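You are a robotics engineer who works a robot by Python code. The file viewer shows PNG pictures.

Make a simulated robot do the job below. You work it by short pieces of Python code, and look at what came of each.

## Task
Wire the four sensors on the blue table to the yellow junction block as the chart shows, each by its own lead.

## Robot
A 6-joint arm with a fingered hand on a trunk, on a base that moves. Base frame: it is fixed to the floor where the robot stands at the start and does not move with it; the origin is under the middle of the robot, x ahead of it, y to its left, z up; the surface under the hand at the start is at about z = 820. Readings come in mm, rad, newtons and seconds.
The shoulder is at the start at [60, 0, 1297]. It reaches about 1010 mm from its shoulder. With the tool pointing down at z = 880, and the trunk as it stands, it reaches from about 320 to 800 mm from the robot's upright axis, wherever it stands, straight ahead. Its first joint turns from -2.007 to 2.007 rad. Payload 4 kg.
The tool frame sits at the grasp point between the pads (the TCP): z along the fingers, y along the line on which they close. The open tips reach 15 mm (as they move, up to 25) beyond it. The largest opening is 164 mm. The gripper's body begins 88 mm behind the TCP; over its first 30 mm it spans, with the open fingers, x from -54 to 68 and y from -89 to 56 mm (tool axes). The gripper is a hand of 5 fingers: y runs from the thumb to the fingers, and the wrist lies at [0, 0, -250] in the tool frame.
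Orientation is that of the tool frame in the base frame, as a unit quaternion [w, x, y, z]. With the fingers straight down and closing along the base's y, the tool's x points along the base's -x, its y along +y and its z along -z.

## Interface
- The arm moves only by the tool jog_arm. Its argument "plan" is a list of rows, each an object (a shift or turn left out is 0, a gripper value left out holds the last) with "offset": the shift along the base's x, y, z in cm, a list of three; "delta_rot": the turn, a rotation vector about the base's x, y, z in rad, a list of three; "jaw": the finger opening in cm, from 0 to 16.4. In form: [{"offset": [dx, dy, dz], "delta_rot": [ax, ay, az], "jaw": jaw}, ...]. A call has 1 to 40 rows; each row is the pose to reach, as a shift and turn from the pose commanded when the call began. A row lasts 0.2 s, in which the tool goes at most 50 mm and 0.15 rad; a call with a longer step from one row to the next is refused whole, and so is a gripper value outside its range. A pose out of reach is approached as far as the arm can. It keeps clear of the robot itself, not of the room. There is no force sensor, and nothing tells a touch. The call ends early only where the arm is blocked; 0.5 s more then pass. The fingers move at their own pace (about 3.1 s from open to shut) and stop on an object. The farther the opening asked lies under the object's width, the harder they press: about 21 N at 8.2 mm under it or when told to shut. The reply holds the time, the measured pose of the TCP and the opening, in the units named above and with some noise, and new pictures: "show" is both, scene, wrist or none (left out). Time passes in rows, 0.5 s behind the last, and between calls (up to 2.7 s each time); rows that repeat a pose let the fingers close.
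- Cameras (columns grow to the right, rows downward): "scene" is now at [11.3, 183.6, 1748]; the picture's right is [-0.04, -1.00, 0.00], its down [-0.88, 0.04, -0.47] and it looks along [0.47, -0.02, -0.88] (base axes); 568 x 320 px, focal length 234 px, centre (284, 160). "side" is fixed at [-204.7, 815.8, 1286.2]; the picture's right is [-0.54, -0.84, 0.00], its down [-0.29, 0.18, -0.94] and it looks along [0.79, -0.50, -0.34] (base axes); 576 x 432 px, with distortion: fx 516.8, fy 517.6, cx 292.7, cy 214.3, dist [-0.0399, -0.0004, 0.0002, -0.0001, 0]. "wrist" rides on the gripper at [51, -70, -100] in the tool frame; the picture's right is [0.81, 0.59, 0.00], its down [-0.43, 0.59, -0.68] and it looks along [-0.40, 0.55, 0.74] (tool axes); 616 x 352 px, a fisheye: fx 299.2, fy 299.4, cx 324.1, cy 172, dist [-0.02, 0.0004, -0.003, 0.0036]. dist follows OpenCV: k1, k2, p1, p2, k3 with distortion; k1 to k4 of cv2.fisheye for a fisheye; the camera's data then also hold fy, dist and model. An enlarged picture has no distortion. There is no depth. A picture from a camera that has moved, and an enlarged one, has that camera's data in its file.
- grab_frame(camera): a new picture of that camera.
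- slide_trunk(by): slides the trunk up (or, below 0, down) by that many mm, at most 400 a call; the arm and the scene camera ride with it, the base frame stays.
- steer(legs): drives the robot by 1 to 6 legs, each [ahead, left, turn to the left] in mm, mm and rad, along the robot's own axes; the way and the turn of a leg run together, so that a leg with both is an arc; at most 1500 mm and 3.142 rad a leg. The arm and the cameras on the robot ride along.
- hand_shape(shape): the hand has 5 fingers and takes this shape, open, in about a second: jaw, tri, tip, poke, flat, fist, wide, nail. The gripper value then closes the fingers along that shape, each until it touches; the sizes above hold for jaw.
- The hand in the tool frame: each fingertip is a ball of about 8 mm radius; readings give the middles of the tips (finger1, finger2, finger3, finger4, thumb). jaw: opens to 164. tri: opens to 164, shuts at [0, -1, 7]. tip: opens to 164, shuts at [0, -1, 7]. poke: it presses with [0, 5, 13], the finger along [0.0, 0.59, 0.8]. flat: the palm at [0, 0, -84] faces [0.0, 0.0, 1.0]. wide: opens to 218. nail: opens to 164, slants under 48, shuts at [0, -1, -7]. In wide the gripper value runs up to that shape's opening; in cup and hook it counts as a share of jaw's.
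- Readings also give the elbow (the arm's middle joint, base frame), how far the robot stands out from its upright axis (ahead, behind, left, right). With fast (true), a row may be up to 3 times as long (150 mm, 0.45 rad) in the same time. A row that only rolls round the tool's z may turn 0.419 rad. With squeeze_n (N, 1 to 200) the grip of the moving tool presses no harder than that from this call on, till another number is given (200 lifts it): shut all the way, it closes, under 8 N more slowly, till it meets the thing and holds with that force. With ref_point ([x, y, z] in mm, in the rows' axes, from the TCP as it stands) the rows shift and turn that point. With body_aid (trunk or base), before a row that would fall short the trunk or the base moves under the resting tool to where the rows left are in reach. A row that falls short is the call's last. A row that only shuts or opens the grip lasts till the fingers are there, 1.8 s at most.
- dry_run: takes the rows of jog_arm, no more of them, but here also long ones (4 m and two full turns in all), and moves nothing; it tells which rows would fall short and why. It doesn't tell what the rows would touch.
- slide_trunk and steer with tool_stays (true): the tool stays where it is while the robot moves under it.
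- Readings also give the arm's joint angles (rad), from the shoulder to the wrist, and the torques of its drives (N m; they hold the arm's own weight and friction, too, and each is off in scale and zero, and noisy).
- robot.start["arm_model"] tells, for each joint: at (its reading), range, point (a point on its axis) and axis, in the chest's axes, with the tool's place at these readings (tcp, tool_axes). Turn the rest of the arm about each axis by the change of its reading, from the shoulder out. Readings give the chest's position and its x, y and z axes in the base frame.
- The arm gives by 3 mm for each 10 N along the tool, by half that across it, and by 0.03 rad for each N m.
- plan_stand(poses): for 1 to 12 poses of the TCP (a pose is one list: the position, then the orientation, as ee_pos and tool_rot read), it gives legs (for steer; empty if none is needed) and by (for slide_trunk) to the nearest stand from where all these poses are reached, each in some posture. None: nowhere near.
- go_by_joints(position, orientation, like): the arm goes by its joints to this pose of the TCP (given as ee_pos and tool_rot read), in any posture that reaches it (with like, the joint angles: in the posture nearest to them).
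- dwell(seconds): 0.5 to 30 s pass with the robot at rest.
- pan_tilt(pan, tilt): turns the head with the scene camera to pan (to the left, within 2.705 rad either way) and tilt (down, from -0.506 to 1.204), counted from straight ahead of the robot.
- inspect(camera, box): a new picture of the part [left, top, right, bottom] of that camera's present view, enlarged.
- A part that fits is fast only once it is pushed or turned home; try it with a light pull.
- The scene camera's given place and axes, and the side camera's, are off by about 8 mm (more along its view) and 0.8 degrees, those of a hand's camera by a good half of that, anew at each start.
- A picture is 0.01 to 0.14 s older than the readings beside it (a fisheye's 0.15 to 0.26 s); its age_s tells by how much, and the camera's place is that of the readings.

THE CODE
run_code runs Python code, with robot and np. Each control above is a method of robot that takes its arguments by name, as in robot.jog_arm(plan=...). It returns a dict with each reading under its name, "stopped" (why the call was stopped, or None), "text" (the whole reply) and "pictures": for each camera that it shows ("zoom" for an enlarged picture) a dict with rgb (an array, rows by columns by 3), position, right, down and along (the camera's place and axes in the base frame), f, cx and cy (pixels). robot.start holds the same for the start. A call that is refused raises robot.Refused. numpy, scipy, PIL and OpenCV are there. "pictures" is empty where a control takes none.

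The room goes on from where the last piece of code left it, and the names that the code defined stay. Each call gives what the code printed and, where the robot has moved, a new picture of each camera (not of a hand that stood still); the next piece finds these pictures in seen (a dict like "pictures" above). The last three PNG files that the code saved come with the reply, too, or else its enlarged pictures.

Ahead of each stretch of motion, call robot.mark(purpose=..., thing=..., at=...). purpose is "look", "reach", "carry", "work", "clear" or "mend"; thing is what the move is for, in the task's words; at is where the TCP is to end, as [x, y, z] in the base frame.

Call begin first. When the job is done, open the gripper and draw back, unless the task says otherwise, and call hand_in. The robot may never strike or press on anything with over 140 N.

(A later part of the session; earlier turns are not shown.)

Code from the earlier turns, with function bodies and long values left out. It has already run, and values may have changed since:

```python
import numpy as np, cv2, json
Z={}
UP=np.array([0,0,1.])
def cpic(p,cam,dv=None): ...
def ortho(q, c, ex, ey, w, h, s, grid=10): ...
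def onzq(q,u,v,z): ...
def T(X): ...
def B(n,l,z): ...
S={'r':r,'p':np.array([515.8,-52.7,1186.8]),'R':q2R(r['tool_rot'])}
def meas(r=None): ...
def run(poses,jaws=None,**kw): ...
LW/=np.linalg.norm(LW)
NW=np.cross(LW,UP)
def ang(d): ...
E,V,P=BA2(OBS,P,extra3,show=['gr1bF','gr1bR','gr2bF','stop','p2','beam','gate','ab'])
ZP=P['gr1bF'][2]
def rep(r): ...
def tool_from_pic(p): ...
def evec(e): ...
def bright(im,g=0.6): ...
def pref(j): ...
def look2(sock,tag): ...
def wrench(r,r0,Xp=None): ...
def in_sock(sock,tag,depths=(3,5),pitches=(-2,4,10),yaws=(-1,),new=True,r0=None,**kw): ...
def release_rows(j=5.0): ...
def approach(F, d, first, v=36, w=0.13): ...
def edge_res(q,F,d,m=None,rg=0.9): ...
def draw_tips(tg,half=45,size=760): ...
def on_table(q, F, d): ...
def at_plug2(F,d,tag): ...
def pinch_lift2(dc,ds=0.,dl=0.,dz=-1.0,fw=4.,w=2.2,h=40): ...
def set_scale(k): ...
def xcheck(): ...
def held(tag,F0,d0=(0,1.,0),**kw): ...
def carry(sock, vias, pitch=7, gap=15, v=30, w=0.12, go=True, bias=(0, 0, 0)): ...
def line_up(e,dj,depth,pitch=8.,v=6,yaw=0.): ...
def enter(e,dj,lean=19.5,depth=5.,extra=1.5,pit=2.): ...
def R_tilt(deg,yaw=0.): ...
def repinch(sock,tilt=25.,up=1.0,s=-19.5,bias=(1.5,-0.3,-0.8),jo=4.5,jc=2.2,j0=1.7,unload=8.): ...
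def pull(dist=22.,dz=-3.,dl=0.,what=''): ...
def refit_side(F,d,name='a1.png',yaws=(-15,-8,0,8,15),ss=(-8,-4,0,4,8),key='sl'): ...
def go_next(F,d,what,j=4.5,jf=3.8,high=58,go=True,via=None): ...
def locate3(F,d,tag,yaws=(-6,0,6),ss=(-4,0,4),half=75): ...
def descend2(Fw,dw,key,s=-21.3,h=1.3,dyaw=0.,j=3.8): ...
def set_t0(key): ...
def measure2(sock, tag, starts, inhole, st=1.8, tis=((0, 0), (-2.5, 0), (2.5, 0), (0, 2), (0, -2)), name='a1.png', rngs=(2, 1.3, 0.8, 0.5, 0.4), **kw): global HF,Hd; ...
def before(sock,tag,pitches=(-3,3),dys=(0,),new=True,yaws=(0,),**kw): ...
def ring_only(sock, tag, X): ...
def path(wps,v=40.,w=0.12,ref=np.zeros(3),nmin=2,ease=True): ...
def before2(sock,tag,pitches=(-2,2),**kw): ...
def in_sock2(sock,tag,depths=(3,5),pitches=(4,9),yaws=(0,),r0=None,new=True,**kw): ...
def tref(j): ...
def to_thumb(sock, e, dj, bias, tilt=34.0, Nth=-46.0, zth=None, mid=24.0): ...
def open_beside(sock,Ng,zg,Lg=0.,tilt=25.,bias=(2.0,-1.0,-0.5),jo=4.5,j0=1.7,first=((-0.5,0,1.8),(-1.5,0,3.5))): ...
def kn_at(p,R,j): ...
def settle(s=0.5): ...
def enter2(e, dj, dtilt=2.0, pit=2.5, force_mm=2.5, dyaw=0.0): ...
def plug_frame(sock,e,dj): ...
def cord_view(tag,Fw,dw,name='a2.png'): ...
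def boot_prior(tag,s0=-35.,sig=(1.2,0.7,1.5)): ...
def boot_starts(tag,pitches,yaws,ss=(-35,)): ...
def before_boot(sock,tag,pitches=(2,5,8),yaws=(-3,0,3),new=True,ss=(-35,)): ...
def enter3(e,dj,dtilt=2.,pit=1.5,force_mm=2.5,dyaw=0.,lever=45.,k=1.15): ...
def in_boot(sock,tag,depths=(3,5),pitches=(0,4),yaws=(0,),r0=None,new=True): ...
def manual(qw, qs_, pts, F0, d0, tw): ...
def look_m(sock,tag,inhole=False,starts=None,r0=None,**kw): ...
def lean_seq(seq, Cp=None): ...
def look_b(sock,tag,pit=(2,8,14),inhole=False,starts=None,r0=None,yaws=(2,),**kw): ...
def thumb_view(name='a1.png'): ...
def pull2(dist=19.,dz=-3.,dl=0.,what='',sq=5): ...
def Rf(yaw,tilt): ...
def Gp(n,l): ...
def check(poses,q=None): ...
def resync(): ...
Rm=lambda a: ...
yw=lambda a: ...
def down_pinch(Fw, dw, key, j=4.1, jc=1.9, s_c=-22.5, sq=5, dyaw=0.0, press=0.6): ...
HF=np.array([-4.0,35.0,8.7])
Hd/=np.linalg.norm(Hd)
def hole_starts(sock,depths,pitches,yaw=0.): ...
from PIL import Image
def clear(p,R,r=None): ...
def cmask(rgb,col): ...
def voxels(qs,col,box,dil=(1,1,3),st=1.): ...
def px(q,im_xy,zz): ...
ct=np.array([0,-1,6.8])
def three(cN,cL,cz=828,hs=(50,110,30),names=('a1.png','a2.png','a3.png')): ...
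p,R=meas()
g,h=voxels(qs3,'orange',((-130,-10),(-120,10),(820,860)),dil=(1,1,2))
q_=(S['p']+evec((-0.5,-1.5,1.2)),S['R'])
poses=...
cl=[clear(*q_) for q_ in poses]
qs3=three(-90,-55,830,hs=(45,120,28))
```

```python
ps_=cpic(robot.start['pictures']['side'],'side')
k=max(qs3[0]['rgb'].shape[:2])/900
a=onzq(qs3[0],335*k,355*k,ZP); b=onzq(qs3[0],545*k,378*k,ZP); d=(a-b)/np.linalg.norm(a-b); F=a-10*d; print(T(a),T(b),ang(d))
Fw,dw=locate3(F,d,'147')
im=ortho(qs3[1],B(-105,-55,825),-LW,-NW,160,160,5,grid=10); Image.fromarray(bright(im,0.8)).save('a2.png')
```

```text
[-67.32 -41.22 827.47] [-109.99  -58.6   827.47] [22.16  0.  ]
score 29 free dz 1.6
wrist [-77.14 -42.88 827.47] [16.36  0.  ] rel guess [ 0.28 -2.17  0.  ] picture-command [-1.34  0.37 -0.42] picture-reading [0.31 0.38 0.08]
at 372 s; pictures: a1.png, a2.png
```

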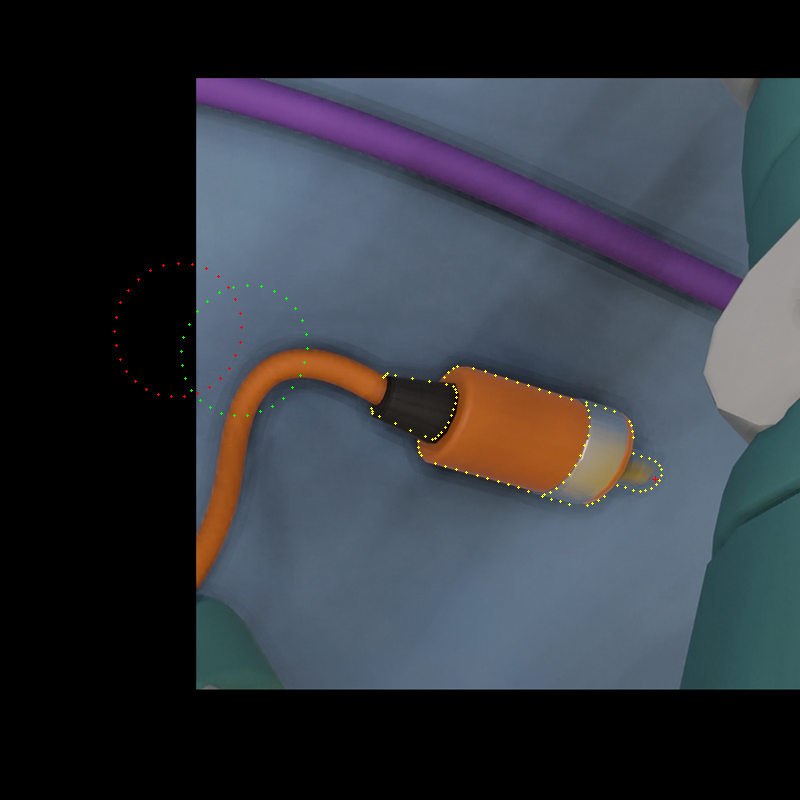

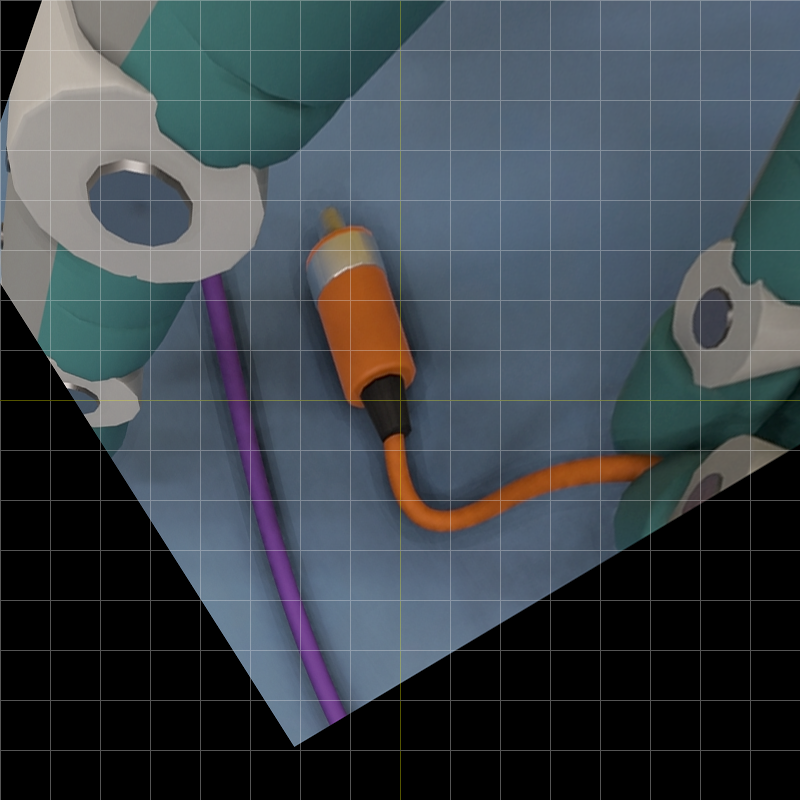

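```python
j=3.8; p0=S['p'].copy(); R0=S['R']
Xh=Fw-20*dw; Xh[2]=829+20
pa=[(p0,R0),(p0+evec((0,0,2)),R0),(p0+evec((0,0,8)),R0)]
S['p'],S['R']=pa[-1]
pb=path([(p0+R0@pref(j)+evec((0,8,24)),R_tilt(0,-14)),(Xh+22*UP,Rf(6,-1)),(Xh,Rf(7,-1))],v=18,w=0.12,ref=pref(j))
S['p'],S['R']=p0,R0
poses=pa+pb; check(poses); r_open=S['r130']; cl=[clear(*q_,r=r_open) for q_ in poses]; print(cl); assert min(c[1] for c in cl)>2
robot.mark(purpose='reach',thing='orange plug for port 7',at=poses[-1][0].tolist())
r=run(poses,[j]+[None]*(len(poses)-1),squeeze_n=8)
Fw,dw=locate3(Fw,dw,'148',yaws=(-12,-6,0,6,12),ss=(-6,-3,0,3,6))
```

```text
11 rows; q min [-0.52  0.75  0.    1.31 -0.    0.95  0.03] max [-0.45  0.85  0.    1.41  0.    1.03  0.47] step [0.03 0.03 0.   0.04 0.   0.02 0.11]
[('plug_p6', np.float64(58.8)), ('plug_p6', np.float64(59.4)), ('plug_p6', np.float64(61.1)), ('plug_p6', np.float64(61.5)), ('plug_p6', np.float64(59.0)), ('plug_p6', np.float64(46.6)), ('plug_p6', np.float64(34.2)), ('plug_p6', np.float64(29.4)), ('plug_p6', np.float64(25.8)), ('plug_p6', np.float64(22.7)), ('plug_p6', np.float64(22.3))]
t 374.9 stopped None tcp(T) [-117.57  -50.76  855.8 ] err [ 0.2   0.38 -0.38] rot err mrad [-1.03  4.15  5.51] w 39.2
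  q [-0.52  0.85  0.    1.32  0.01  0.99  0.02] tq [  1.16 -21.93  -0.08  -9.64  -0.03  -0.15   0.05] chest z 1098.3
  tips f2,f3,th [[16.5, 21.6, 6.1], [-16.6, 21.9, 7.1], [-0.4, -27.1, 5.9]]
score 64 free dz 0.8
wrist [-80.92 -47.41 827.47] [23.91  0.  ] rel guess [-4.89  3.28  0.  ] picture-command [-0.58 -0.11  0.32] picture-reading [-0.78 -0.49  0.7 ]
at 375 s; pictures: scene, wrist, side, a1.png
```

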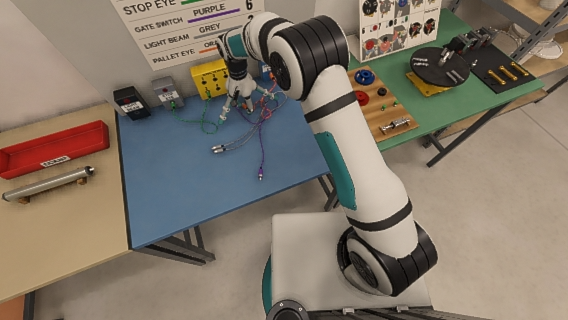

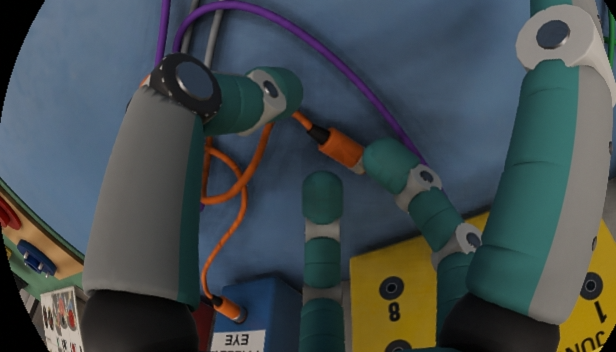

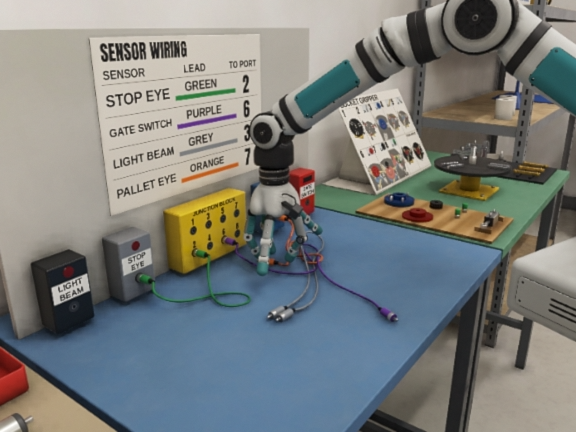

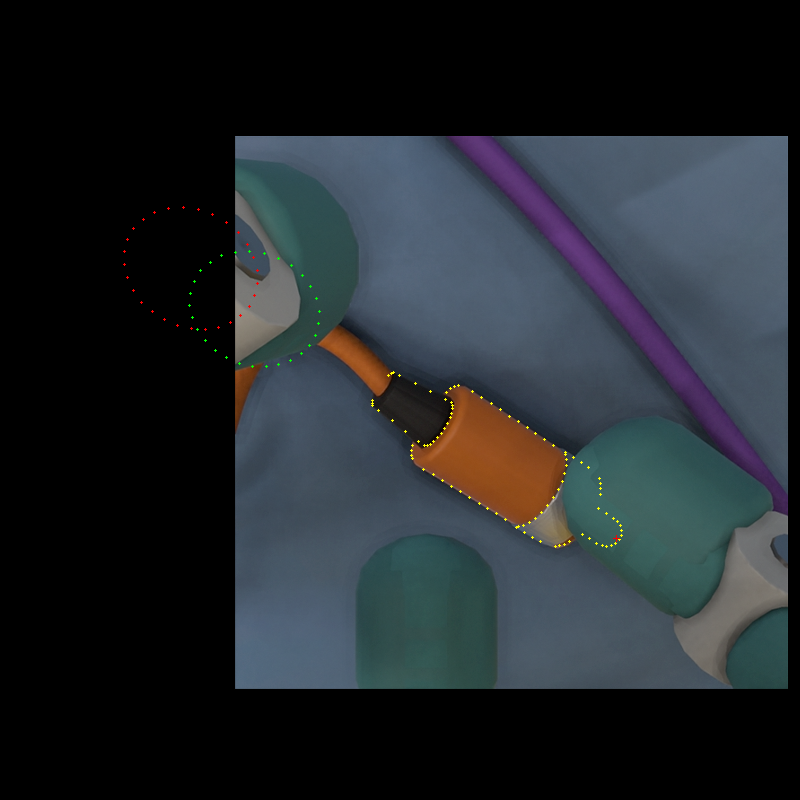

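```python
r=down_pinch(Fw,dw,'w148',j=3.8,jc=2.0,s_c=-23.0,sq=5,dyaw=8.)
Fw2,dw2=at_plug2(Fw,dw,'149')
```

```text
move [ -6.56   5.44 -20.48]
7 rows; q min [-0.51  0.85  0.    1.33 -0.    0.95 -0.12] max [-0.5   0.87  0.    1.34 -0.    0.98 -0.06] step [0.01 0.01 0.   0.01 0.   0.01 0.06]
t 378.6 stopped None tcp(T) [-120.73  -61.87  836.3 ] err [ 0.26 -0.13  0.6 ] rot err mrad [-2.98  3.9   7.33] w 23.2
  q [-0.5   0.86  0.    1.34 -0.    0.95 -0.13] tq [  1.19 -22.69   0.14  -9.42  -0.02  -0.04  -0.03] chest z 1098.3
  tips f2,f3,th [[13.8, 15.8, 5.5], [-12.2, 11.7, 6.0], [-0.3, -15.2, 4.1]]
score 51 free dz -0.7
tips rel plug (s,right,up) [[-21.7, -14.5, 2.0], [-25.5, 11.5, 1.6], [-52.5, -0.1, 4.1]] in hand [-0.92 37.37  7.06] [-0.01  1.   -0.02]
reading: tips rel side estimate [[-24.7, -14.3, 3.0], [-32.6, 10.9, 2.6], [-57.4, -4.9, 5.1]]
at 379 s; pictures: scene, wrist, side, a1.png
```

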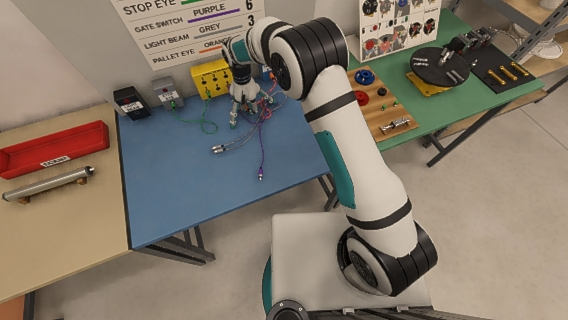

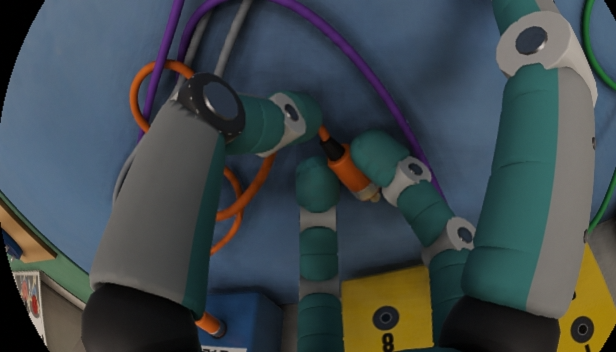

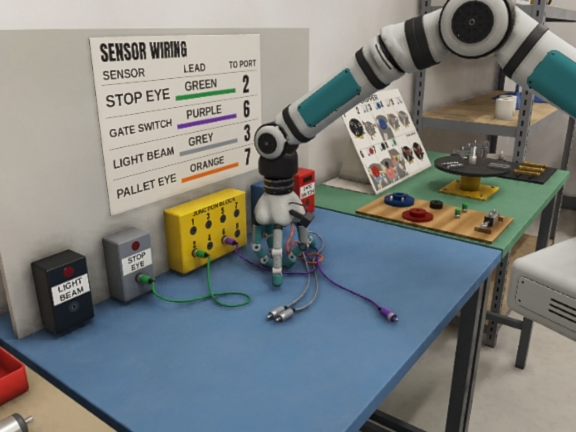

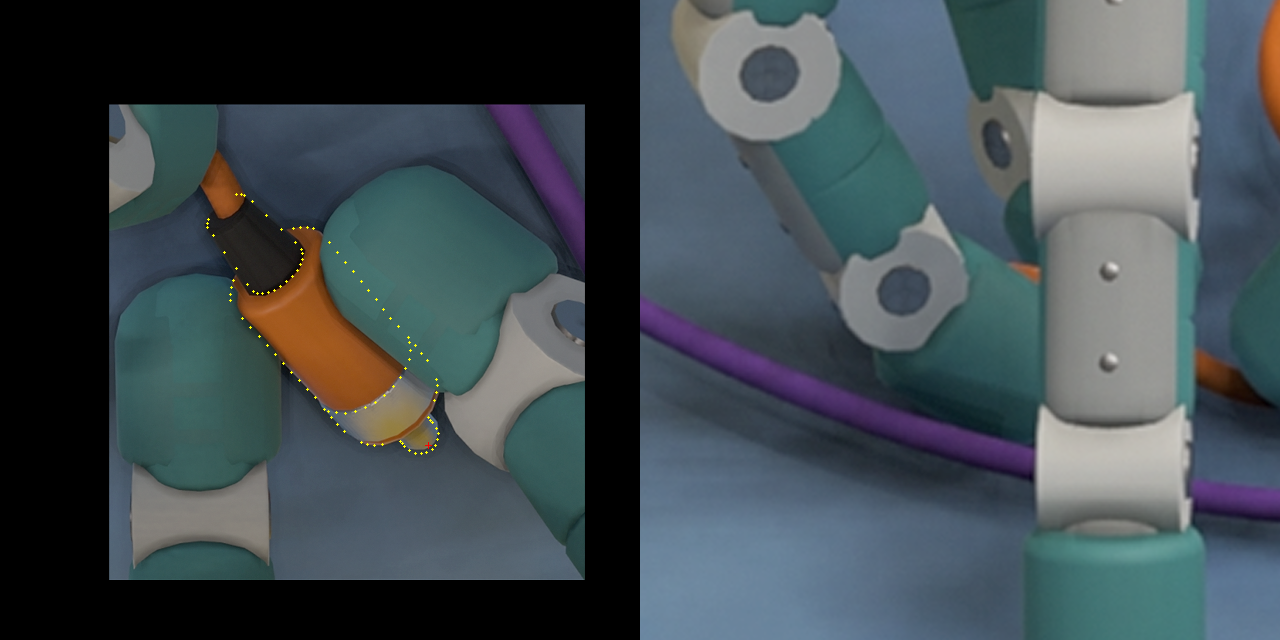

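```python
pr=np.array([0,14.5,6.8]); X0=S['p']+S['R']@pr
poses=path([(X0+evec((0,0,6)),R_tilt(-1,16)),(B(-105,-42,852),R_tilt(0,32)),(B(-104,-22,860),R_tilt(0,48))],v=10,w=0.1,ref=pr)
check(poses); cl=[clear(*q_,r=S['r144']) for q_ in poses]; print(cl); assert min(c[1] for c in cl)>2
robot.mark(purpose='carry',thing='orange plug to port 7',at=(P['p7']-48*NW+4*UP).tolist())
r=run(poses)
thumb_view('a1.png')
```

```text
9 rows; q min [-0.55  0.84  0.    1.3  -0.    0.96 -0.66] max [-0.5   0.86  0.    1.34  0.    1.   -0.13] step [0.01 0.01 0.   0.01 0.   0.01 0.11]
[('plug_p6', np.float64(30.7)), ('plug_p6', np.float64(33.8)), ('plug_p6', np.float64(37.7)), ('plug_p6', np.float64(33.0)), ('plug_p6', np.float64(27.2)), ('plug_p6', np.float64(23.3)), ('plug_p6', np.float64(20.9)), ('plug_p6', np.float64(20.1)), ('plug_p6', np.float64(20.0))]
t 380.9 stopped None tcp(T) [-113.07  -31.61  867.5 ] err [0.63 1.16 0.7 ] rot err mrad [-5.16  5.03 -0.68] w 22.6
  q [-0.55  0.84  0.    1.31 -0.    1.   -0.65] tq [  0.69 -23.01  -0.06  -9.52  -0.03  -0.15   0.01] chest z 1098.3
  tips f2,f3,th [[12.9, 14.1, 5.9], [-12.2, 11.7, 6.0], [0.1, -14.1, 3.9]]
at 381 s; pictures: scene, wrist, side, a1.png
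```

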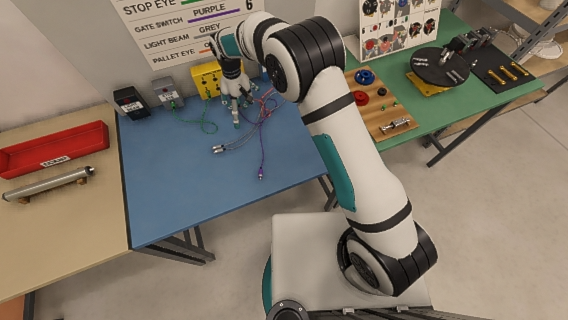

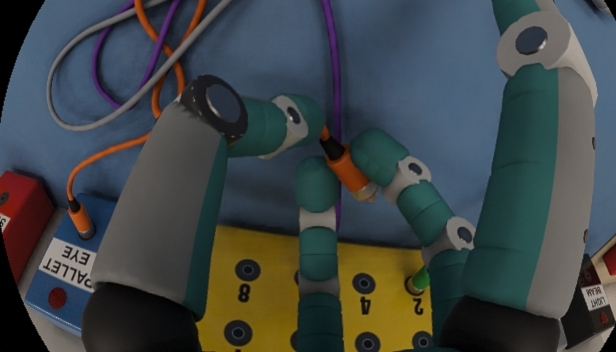

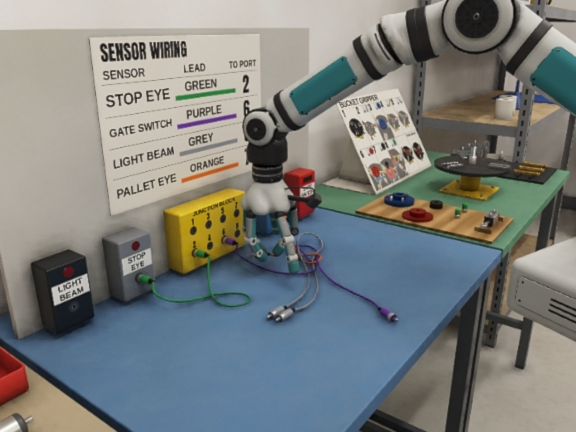

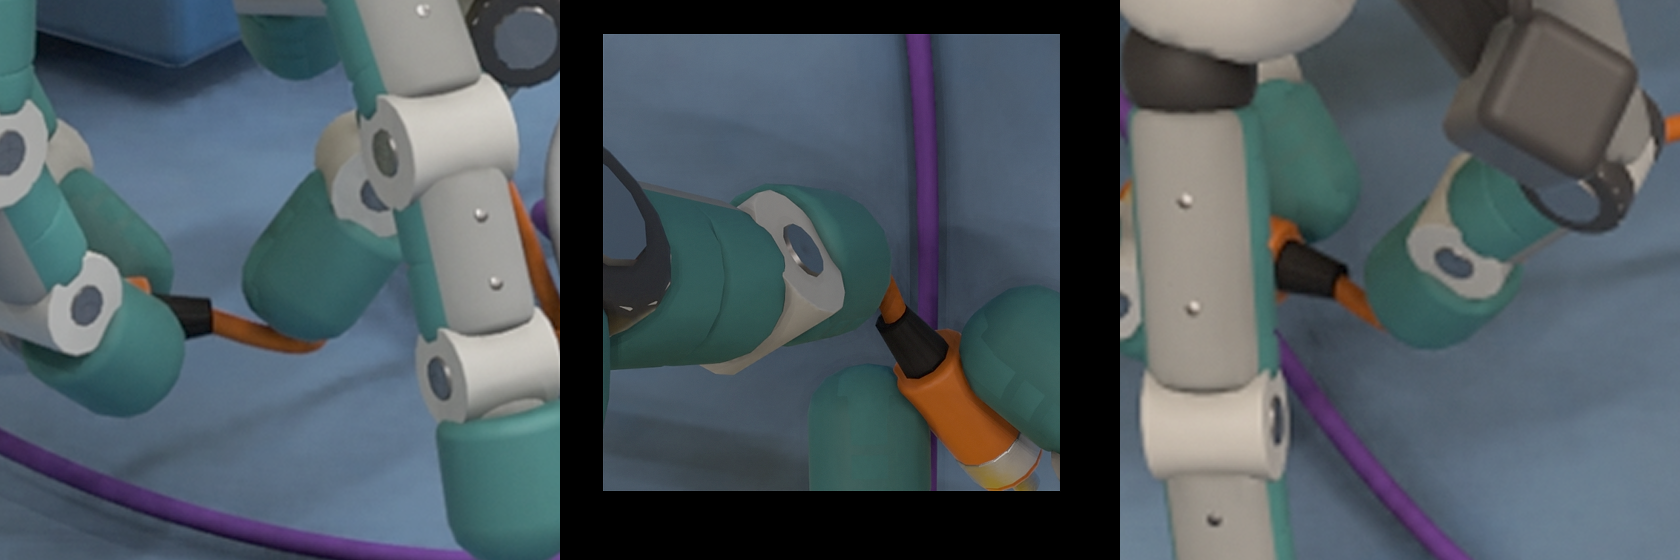

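```python
poses=path([(B(-102,0,864),R_tilt(0,24)),(B(-100,28,868),R_tilt(0,2))],v=9,w=0.11,ref=pr)
check(poses); cl=[clear(*q_,r=S['r144']) for q_ in poses]; print(cl); assert min(c[1] for c in cl)>2
r=run(poses)
held('150',HF,Hd)
thumb_view('a2.png')
```

```text
11 rows; q min [-0.64  0.84  0.    1.23 -0.    1.   -0.6 ] max [-0.55  0.87  0.    1.3  -0.    1.04  0.24] step [0.01 0.   0.   0.01 0.   0.01 0.11]
[('plug_p6', np.float64(20.1)), ('plug_p6', np.float64(20.4)), ('plug_p6', np.float64(21.0)), ('plug_p6', np.float64(22.0)), ('plug_p6', np.float64(23.6)), ('plug_p6', np.float64(25.9)), ('plug_p6', np.float64(28.8)), ('plug_p6', np.float64(32.0)), ('plug_p2', np.float64(34.2)), ('plug_p2', np.float64(32.7)), ('plug_p2', np.float64(32.3))]
t 383.4 stopped None tcp(T) [-113.53   27.62  873.6 ] err [ 0.96  0.13 -1.2 ] rot err mrad [-8.89  8.3   2.9 ] w 22.3
  q [-0.63  0.87  0.    1.23  0.    1.05  0.23] tq [  0.8  -22.71   0.45  -9.62   0.03  -0.05  -0.04] chest z 1098.3
  tips f2,f3,th [[12.9, 14.1, 5.9], [-12.2, 11.7, 6.0], [0.1, -14.1, 3.9]]
score 64.3 in hand [-0.13 36.68  7.68] [ 0.04  1.   -0.  ] shift [ 0.06  2.32 -2.24]
score 46.9 in hand [-1.21 30.17  9.94] [-0.1   0.95  0.29] shift [ 0.18  1.57 -6.93]
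score 43.1 in hand [-0.58 33.89  8.87] [-0.03  0.99  0.14] shift [-0.01  1.07 -4.94]
tips rel plug [[-22.1, -13.8, 1.8], [-25.4, 11.2, 1.8], [-50.7, -2.0, 4.0]] plug [-76.99  29.15 866.43] [ 4.18 -0.42]
at 384 s; pictures: scene, wrist, side, a1.png, a2.png
```

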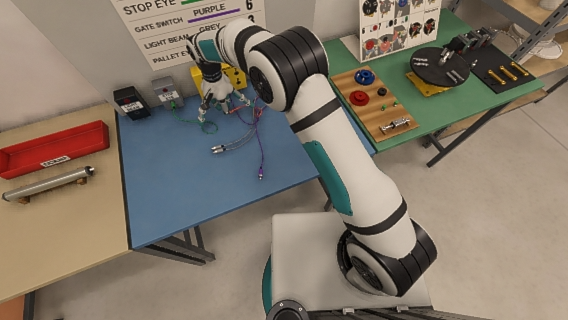

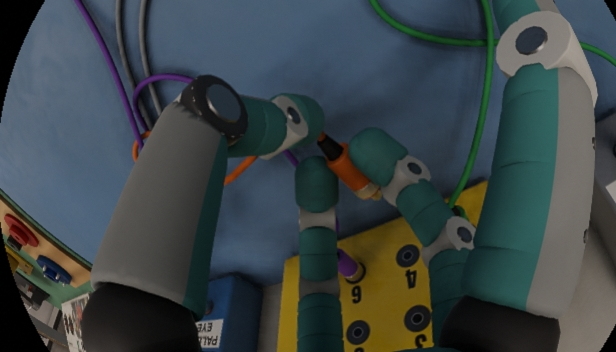

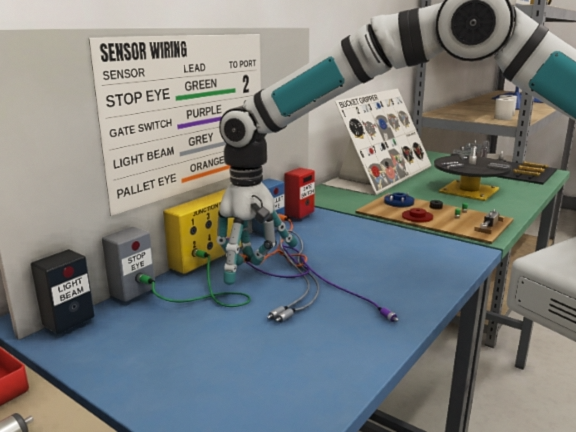

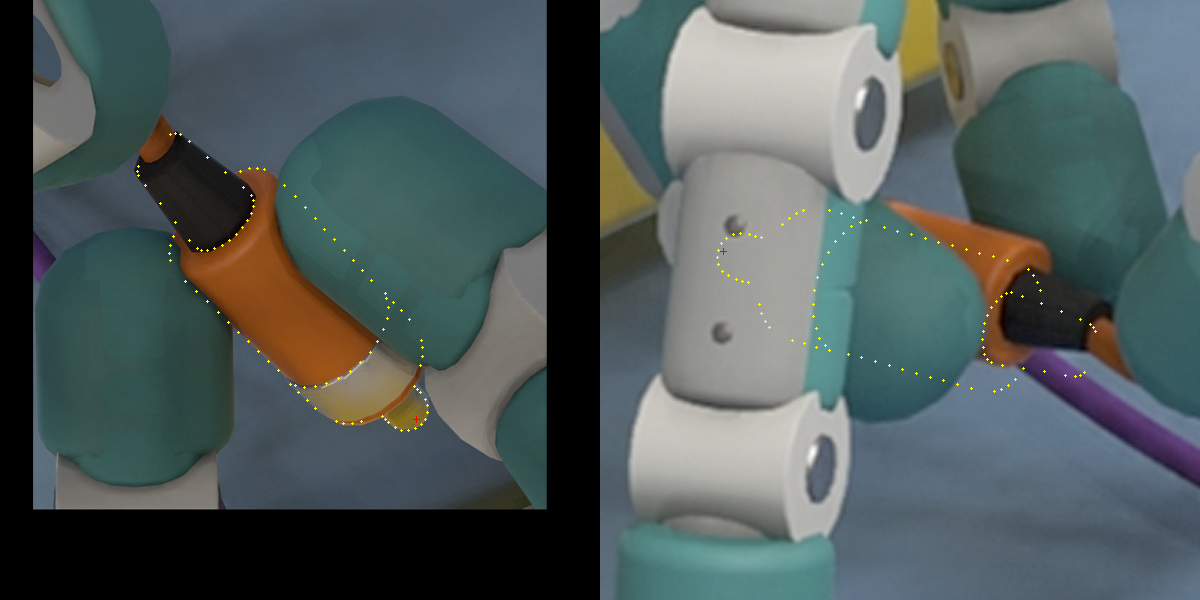

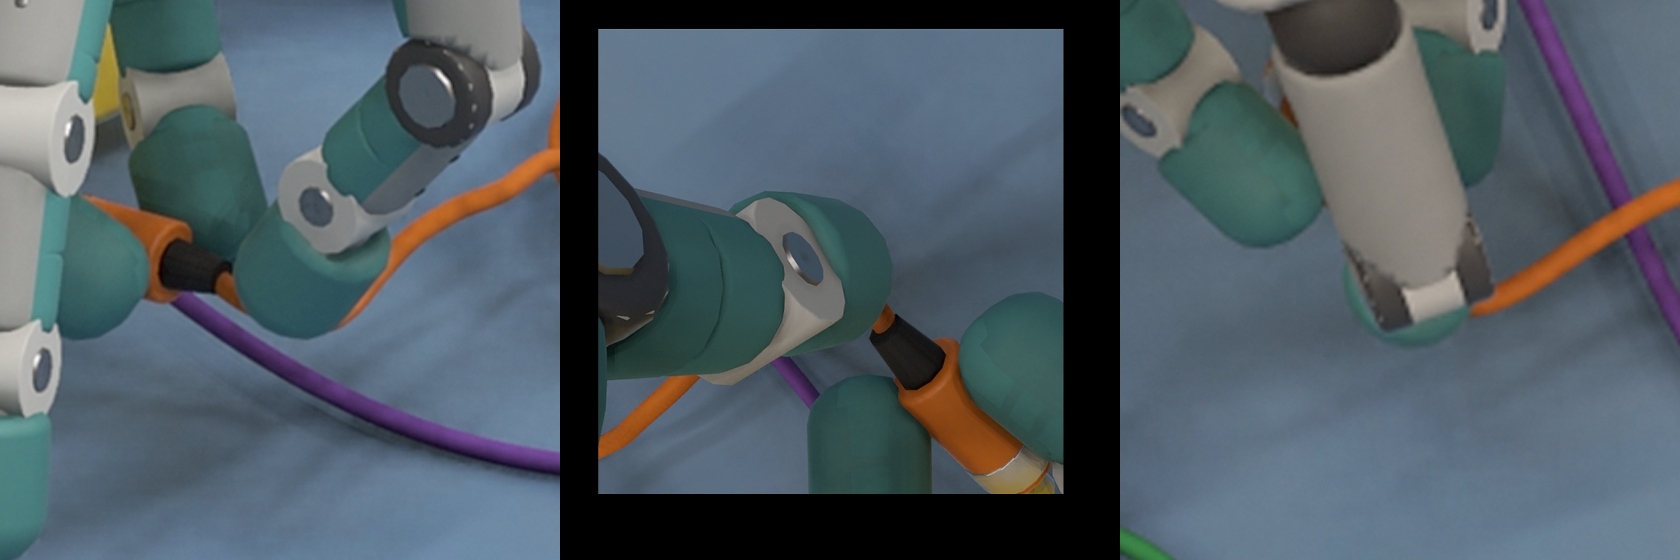

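```python
ref=HF+10*Hd; Rp=R_tilt(6.5,-1.5)
X0=S['p']+S['R']@ref
poses=path([(X0+evec((0,0,26)),R_tilt(2,-1)),(B(-45,-35,909),R_tilt(5,-1.5)),(P['p7']+evec((-16,0,-0.5)),Rp),(P['p7']+evec((-8,0,0)),Rp)],v=14,w=0.1,ref=ref)
check(poses); cl=[clear(*q_) for q_ in poses]; print(cl); assert min(c[1] for c in cl)>2
r=run(poses); S['free']=S['r']
e,dj,t=look_m('p7','151')
thumb_view('a2.png')
```

```text
14 rows; q min [-0.64  0.78  0.    1.15 -0.02  0.98  0.17] max [-0.49  0.86  0.    1.3  -0.    1.04  0.3 ] step [0.03 0.02 0.   0.04 0.   0.01 0.03]
[('plug_p2', np.float64(34.6)), ('plug_p2', np.float64(39.9)), ('plug_p2', np.float64(45.0)), ('plug_p2', np.float64(48.2)), ('plug_p6', np.float64(51.1)), ('plug_p6', np.float64(46.5)), ('plug_p6', np.float64(42.9)), ('plug_p6', np.float64(37.1)), ('plug_p6', np.float64(34.3)), ('block', np.float64(31.8)), ('block', np.float64(23.9)), ('block', np.float64(16.7)), ('block', np.float64(11.6)), ('block', np.float64(10.5))]
t 386.8 stopped None tcp(T) [-56.79 -63.95 915.4 ] err [-1.36 -1.18  0.31] rot err mrad [-1.36  2.69  3.99] w 22.3
  q [-0.49  0.85  0.    1.16 -0.02  1.02  0.16] tq [  1.78 -23.01   0.22 -10.48  -0.03  -0.18  -0.06] chest z 1098.3
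  tips f2,f3,th [[12.9, 14.1, 5.9], [-12.2, 11.7, 6.0], [0.1, -14.1, 3.9]]
ring [887.18   0.05  -1.  ]
score 98.3 tip-socket [-7.86 -1.12 -0.33] yaw,pitch [-1.75  6.3 ] shift [ 1.25 -0.07 -1.67]
in hand [-0.14 35.27  5.88] [-0.01  1.    0.  ] tips rel plug [[-21.2, -12.9, -0.0], [-23.5, 12.2, -0.1], [-49.4, 0.1, 2.0]]
knuckles [ -7.71 -17.34 -29.1 ] tilt 6.5 true-cmd [ 1.75 -0.81 -1.76]
at 387 s; pictures: scene, wrist, side, a1.png, a2.png
```

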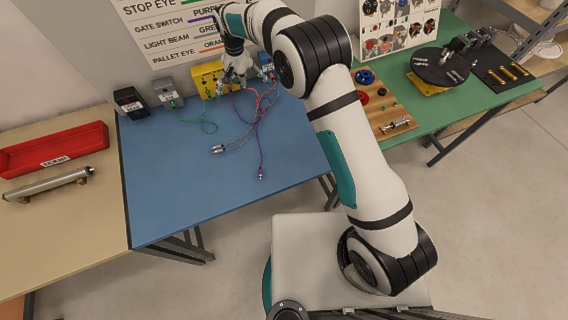

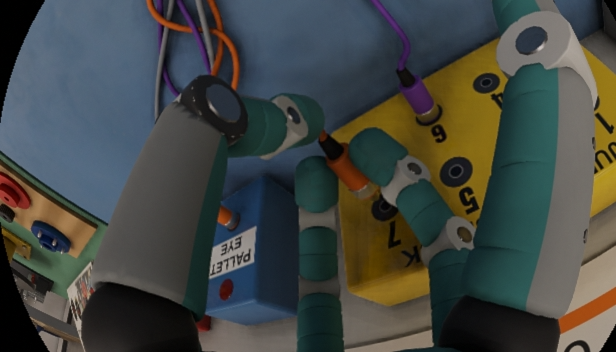

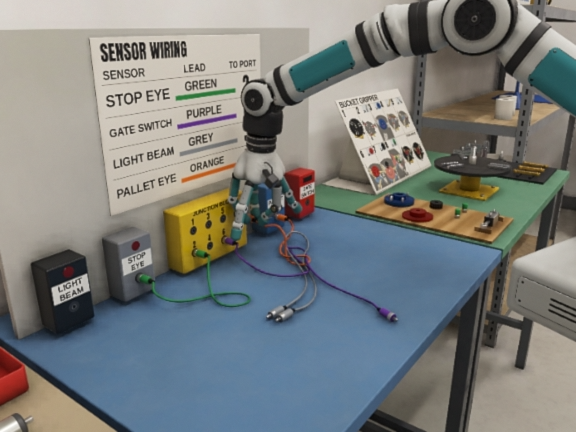

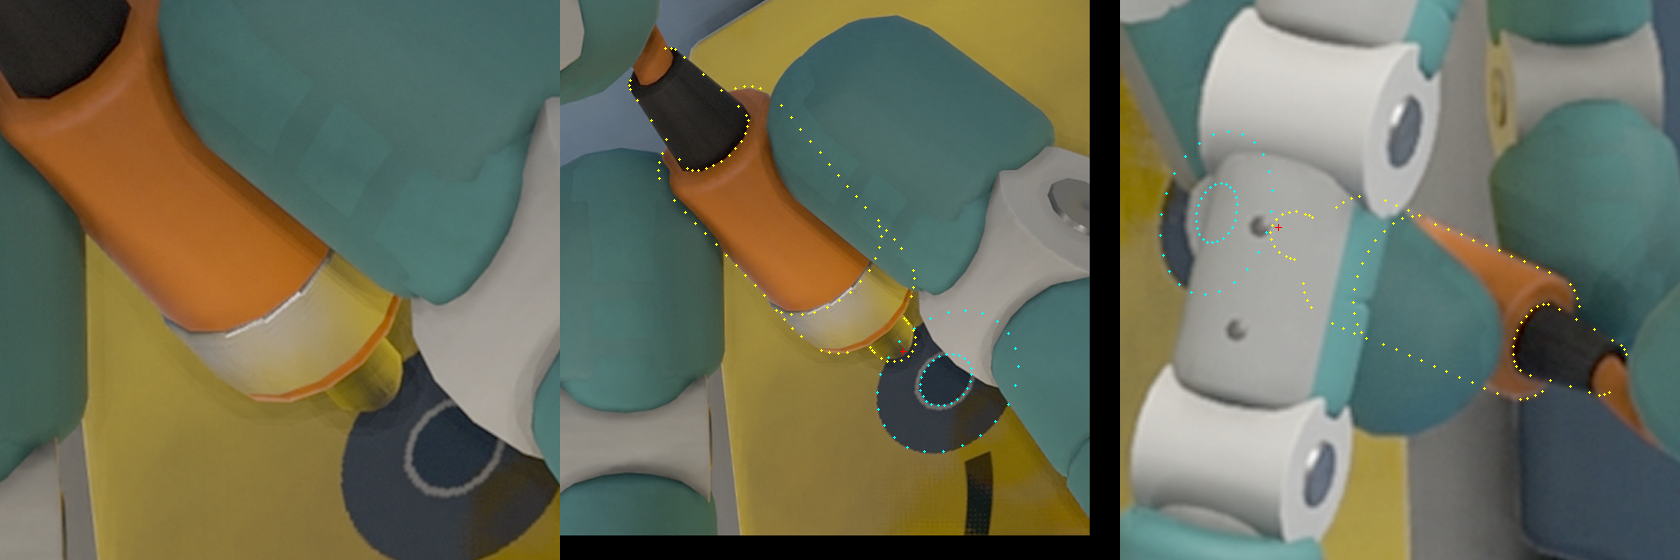

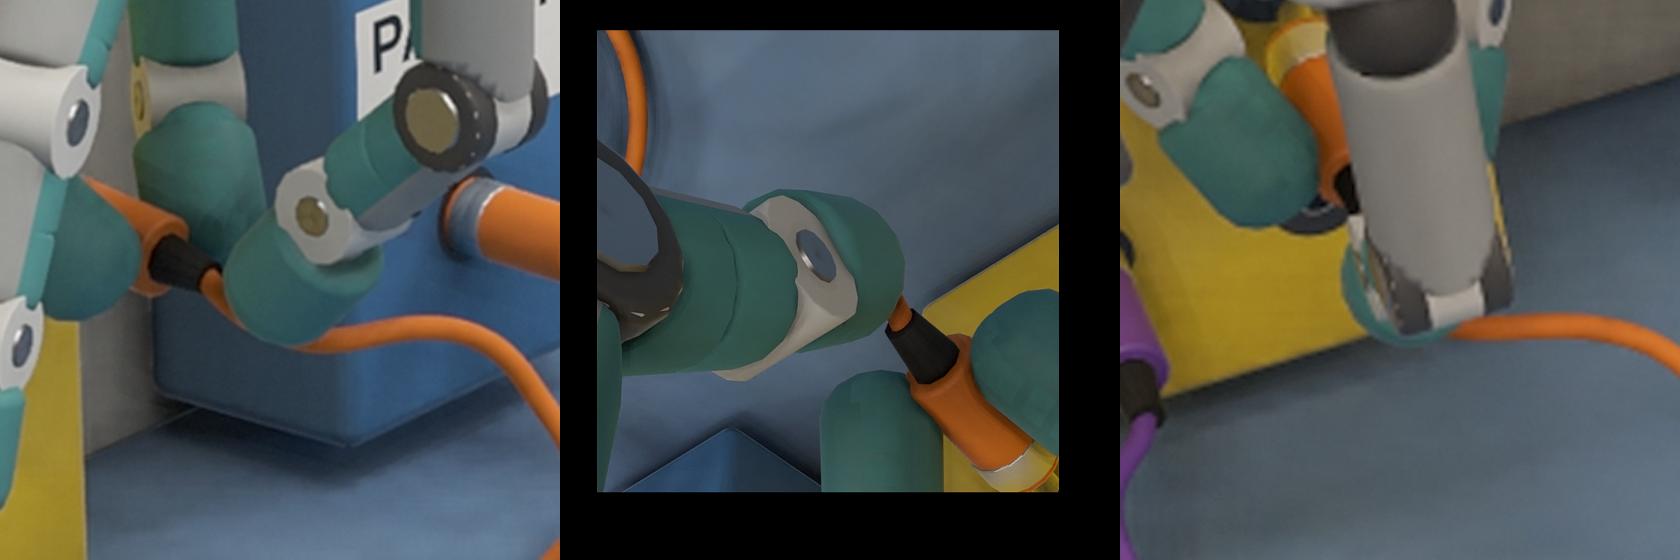

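```python
r=line_up(e,dj,-1.8,pitch=8.5,v=4,yaw=0.)
settle(); S['free']=S['r']
e,dj,t=look_m('p7','152')
def edge_clear(tag,t):
    pt,Rt=tool_from_pic(Z['w'+tag]); return clear(pt+t,Rt)
print(edge_clear('152',t))
```

```text
knuckles [ -6.16 -14.22 -25.01]
t 387.7 stopped None tcp(T) [-48.78 -61.75 913.2 ] err [ 0.6   1.29 -0.47] rot err mrad [-1.54  4.52  2.91] w 22.3
  q [-0.49  0.84  0.    1.18 -0.02  0.97  0.13] tq [  1.08 -23.36   0.54 -10.31  -0.07  -0.21   0.03] chest z 1098.3
  tips f2,f3,th [[12.9, 14.1, 5.9], [-12.2, 11.7, 6.0], [0.1, -14.1, 3.9]]
t 388.2 stopped None tcp(T) [-49.03 -61.55 913.5 ] err [ 0.36  1.49 -0.17] rot err mrad [0.1  3.39 2.99] w 22.3
  q [-0.49  0.84  0.    1.18 -0.02  0.97  0.13] tq [  1.39 -23.29   0.57 -10.38  -0.09  -0.29  -0.05] chest z 1098.3
  tips f2,f3,th [[12.9, 14.1, 5.9], [-12.2, 11.7, 6.0], [0.1, -14.1, 3.9]]
ring [1020.85   -1.      0.95]
score 92.3 tip-socket [-0.88  0.47  0.47] yaw,pitch [0.14 9.14] shift [-0.12 -0.93  0.64]
in hand [-0.91 36.4   7.19] [-0.    1.   -0.01] tips rel plug [[-22.3, -13.7, 1.6], [-24.6, 11.4, 1.5], [-50.5, -0.8, 3.9]]
knuckles [ -4.63 -12.84 -23.7 ] tilt 8.7 true-cmd [ 1.37  0.35 -0.22]
('block', np.float64(5.7))
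at 388 s; pictures: scene, wrist, side, a1.png
```

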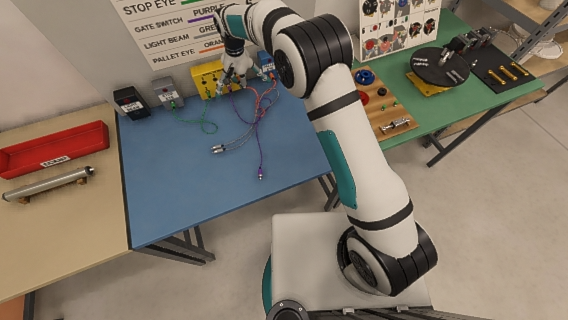

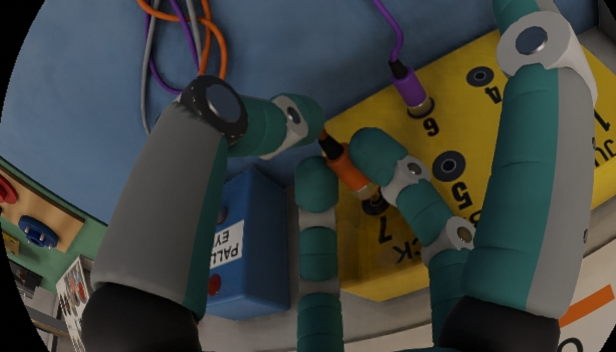

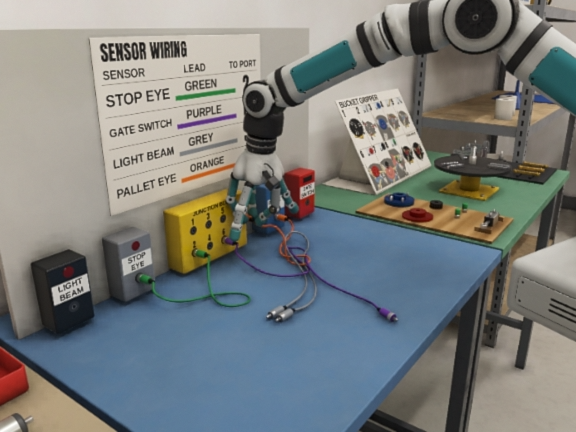

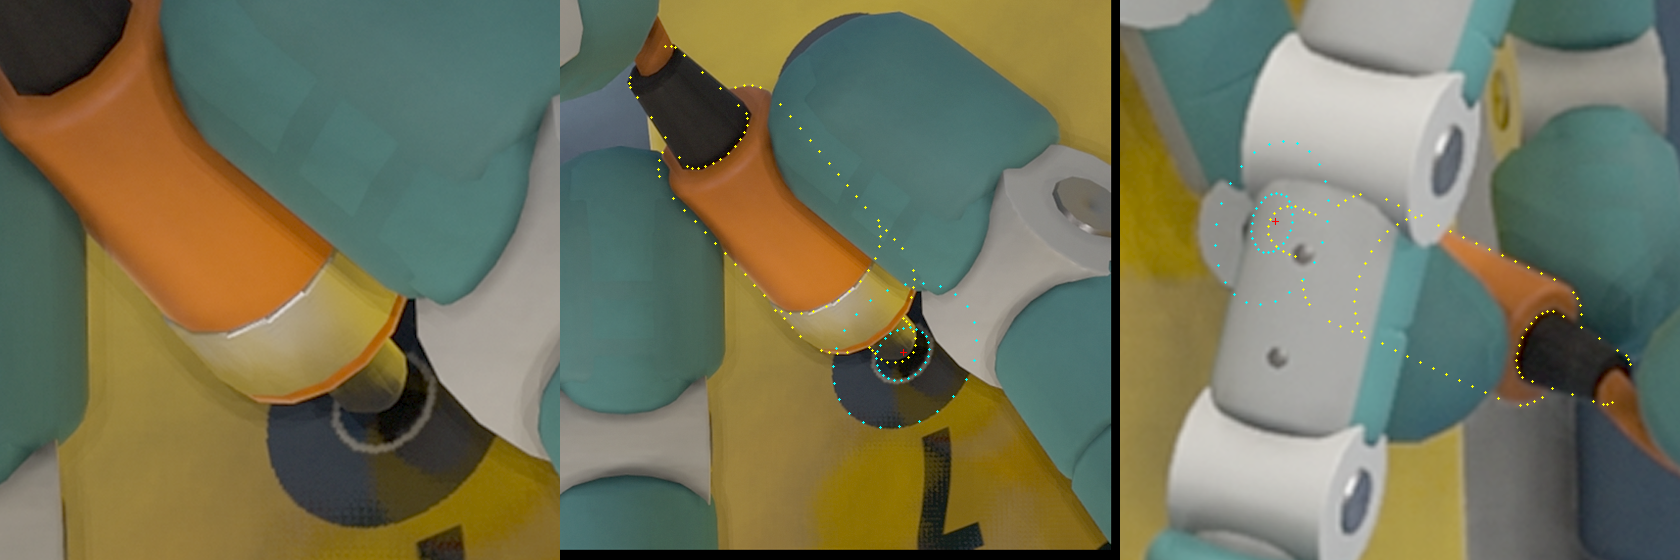

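```python
dl=-0.45; dz=-0.3
poses=lean_seq([(0.6,dl,dz,0,0),(1.7,dl,dz,0,0),(2.8,dl,dz+0.1,0.1,0),(3.3,dl,dz+1.2,0.5,0),(3.6,dl,dz+2.5,1.1,0),(3.7,dl,dz+3.3,1.5,0)],Cp=HF-23*Hd)
robot.mark(purpose='work',thing='enter orange plug into port 7',at=poses[-1][0].tolist())
r=run(poses)
e,dj,t=look_m('p7','153',True,hole_starts('p7',(1.5,3),(2,5,8)),r0=S['free'],slat=0.4); print(edge_clear('153',t))
```

```text
6 rows; q min [-0.49  0.84  0.    1.16 -0.03  0.94  0.14] max [-0.49  0.86  0.    1.19 -0.02  0.97  0.14] step [0.   0.01 0.   0.01 0.   0.01 0.  ]
knuckle change [np.float64(0.6), np.float64(1.7), np.float64(2.7), np.float64(2.9), np.float64(2.6), np.float64(2.4)]
t 389.8 stopped None tcp(T) [-45.47 -64.29 915.9 ] err [ 0.35 -0.81 -0.39] rot err mrad [-6.86  6.66  4.17] w 22.3
  q [-0.49  0.83  0.    1.19 -0.03  0.95  0.13] tq [  1.56 -23.86   0.19 -10.38  -0.1   -0.66  -0.03] chest z 1098.3
  tips f2,f3,th [[13.4, 12.3, 6.4], [-11.6, 10.3, 5.0], [0.1, -14.1, 3.9]]
ring [905.62  -0.1   -0.55]
score 88.6 tip-socket [1.76 0.09 0.27] yaw,pitch [1.45 5.28] shift [ 0.17 -0.39 -0.75]
score 72.5 tip-socket [ 1.87 -2.03 -2.47] yaw,pitch [-3.89 -0.5 ] shift [-1.74  0.38  0.43]
score 71.3 tip-socket [ 2.58 -2.18 -3.26] yaw,pitch [-2.91 -1.24] shift [ 1.02 -0.73 -1.29]
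in hand [ 0.4  34.68  8.65] [0.02 1.   0.08] tips rel plug [[-22.3, -13.4, 0.5], [-24.8, 11.6, 1.8], [-49.0, -0.5, 0.9]]
knuckles [ -3.35 -11.07 -21.36] tilt 10.2 true-cmd [ 1.78 -1.18 -1.5 ]
force [ 1.42  0.02 -0.46]
('block', np.float64(5.0))
at 390 s; pictures: scene, wrist, side, a1.png
```

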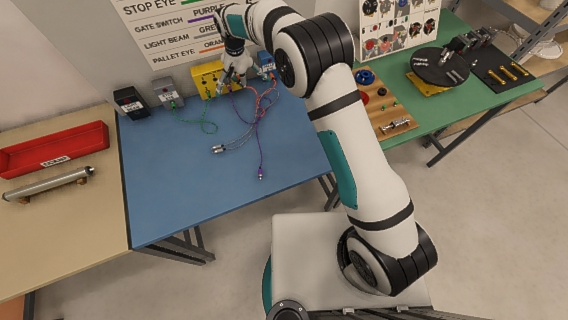

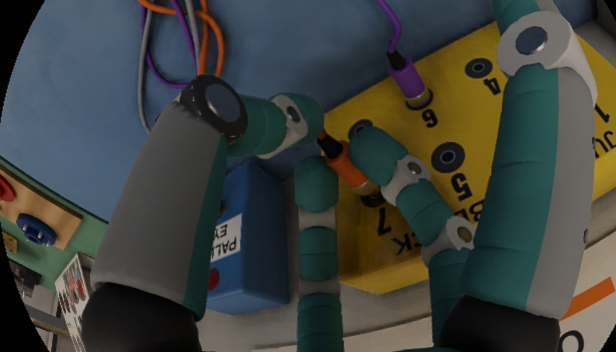

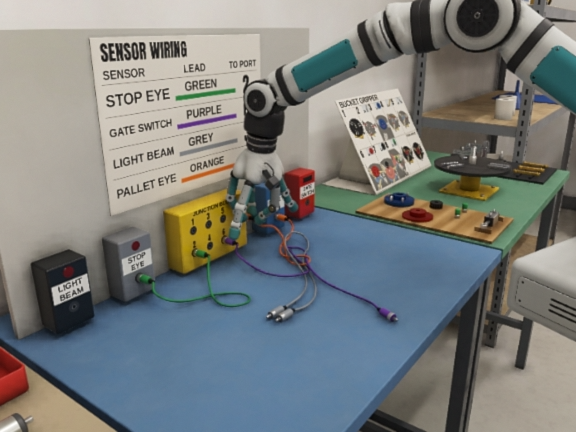

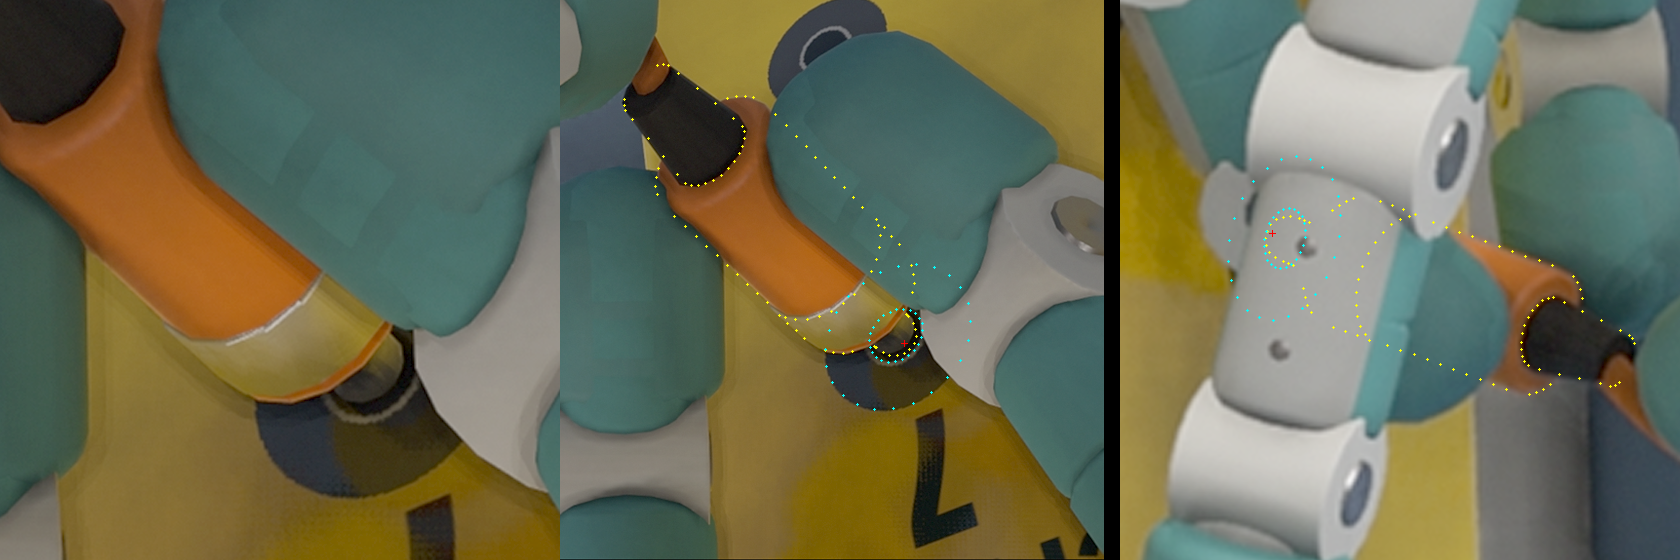

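```python
poses=lean_seq([(0.1,0.3,1.0,1.0,0),(0.3,0.6,2.2,2.5,0),(0.5,0.7,3.2,4.0,0),(0.7,0.7,3.7,5.3,0),(0.8,0.7,3.9,6.0,0)],Cp=HF-23.5*Hd)
r=run(poses)
e,dj,t=look_m('p7','154',True,hole_starts('p7',(1.5,3),(-1,2,5)),r0=S['free'],slat=0.4); print(edge_clear('154',t))
```

```text
5 rows; q min [-0.5   0.77  0.    1.21 -0.05  0.77  0.14] max [-0.49  0.83  0.    1.32 -0.03  0.91  0.16] step [0.   0.02 0.   0.03 0.01 0.04 0.01]
knuckle change [np.float64(-0.8), np.float64(-1.9), np.float64(-3.0), np.float64(-4.0), np.float64(-4.5)]
t 391.2 stopped None tcp(T) [-44.06 -62.26 917.1 ] err [ 1.39  0.52 -1.78] rot err mrad [4.36 4.84 6.24] w 22.4
  q [-0.5   0.76  0.    1.32 -0.04  0.78  0.15] tq [  2.44 -22.9    0.44 -10.32  -0.1   -0.7   -0.08] chest z 1098.3
  tips f2,f3,th [[12.2, 14.0, 5.5], [-10.5, 11.1, 5.6], [0.5, -13.4, 3.5]]
ring [780.32  -0.85  -0.25]
score 81.9 tip-socket [ 1.79 -0.06  0.32] yaw,pitch [-1.55  6.92] shift [-2.22 -0.07  0.57]
score 50.7 tip-socket [2.89 3.89 2.62] yaw,pitch [3.59 0.6 ] shift [-0.93 -0.57 -0.14]
score 50.5 tip-socket [ 3.16  0.42 -1.38] yaw,pitch [2.3  2.52] shift [-0.5  -0.74 -0.38]
in hand [-1.31 33.47 16.67] [-0.04  0.99  0.16] tips rel plug [[-21.5, -12.7, 8.0], [-23.5, 10.1, 7.3], [-48.4, 0.0, 5.6]]
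knuckles [ -7.94 -11.98 -20.69] tilt 16.2 true-cmd [ 0.32  0.11 -0.21]
force [ 2.24 -0.67 -1.61]
('block', np.float64(9.7))
at 391 s; pictures: scene, wrist, side, a1.png
```

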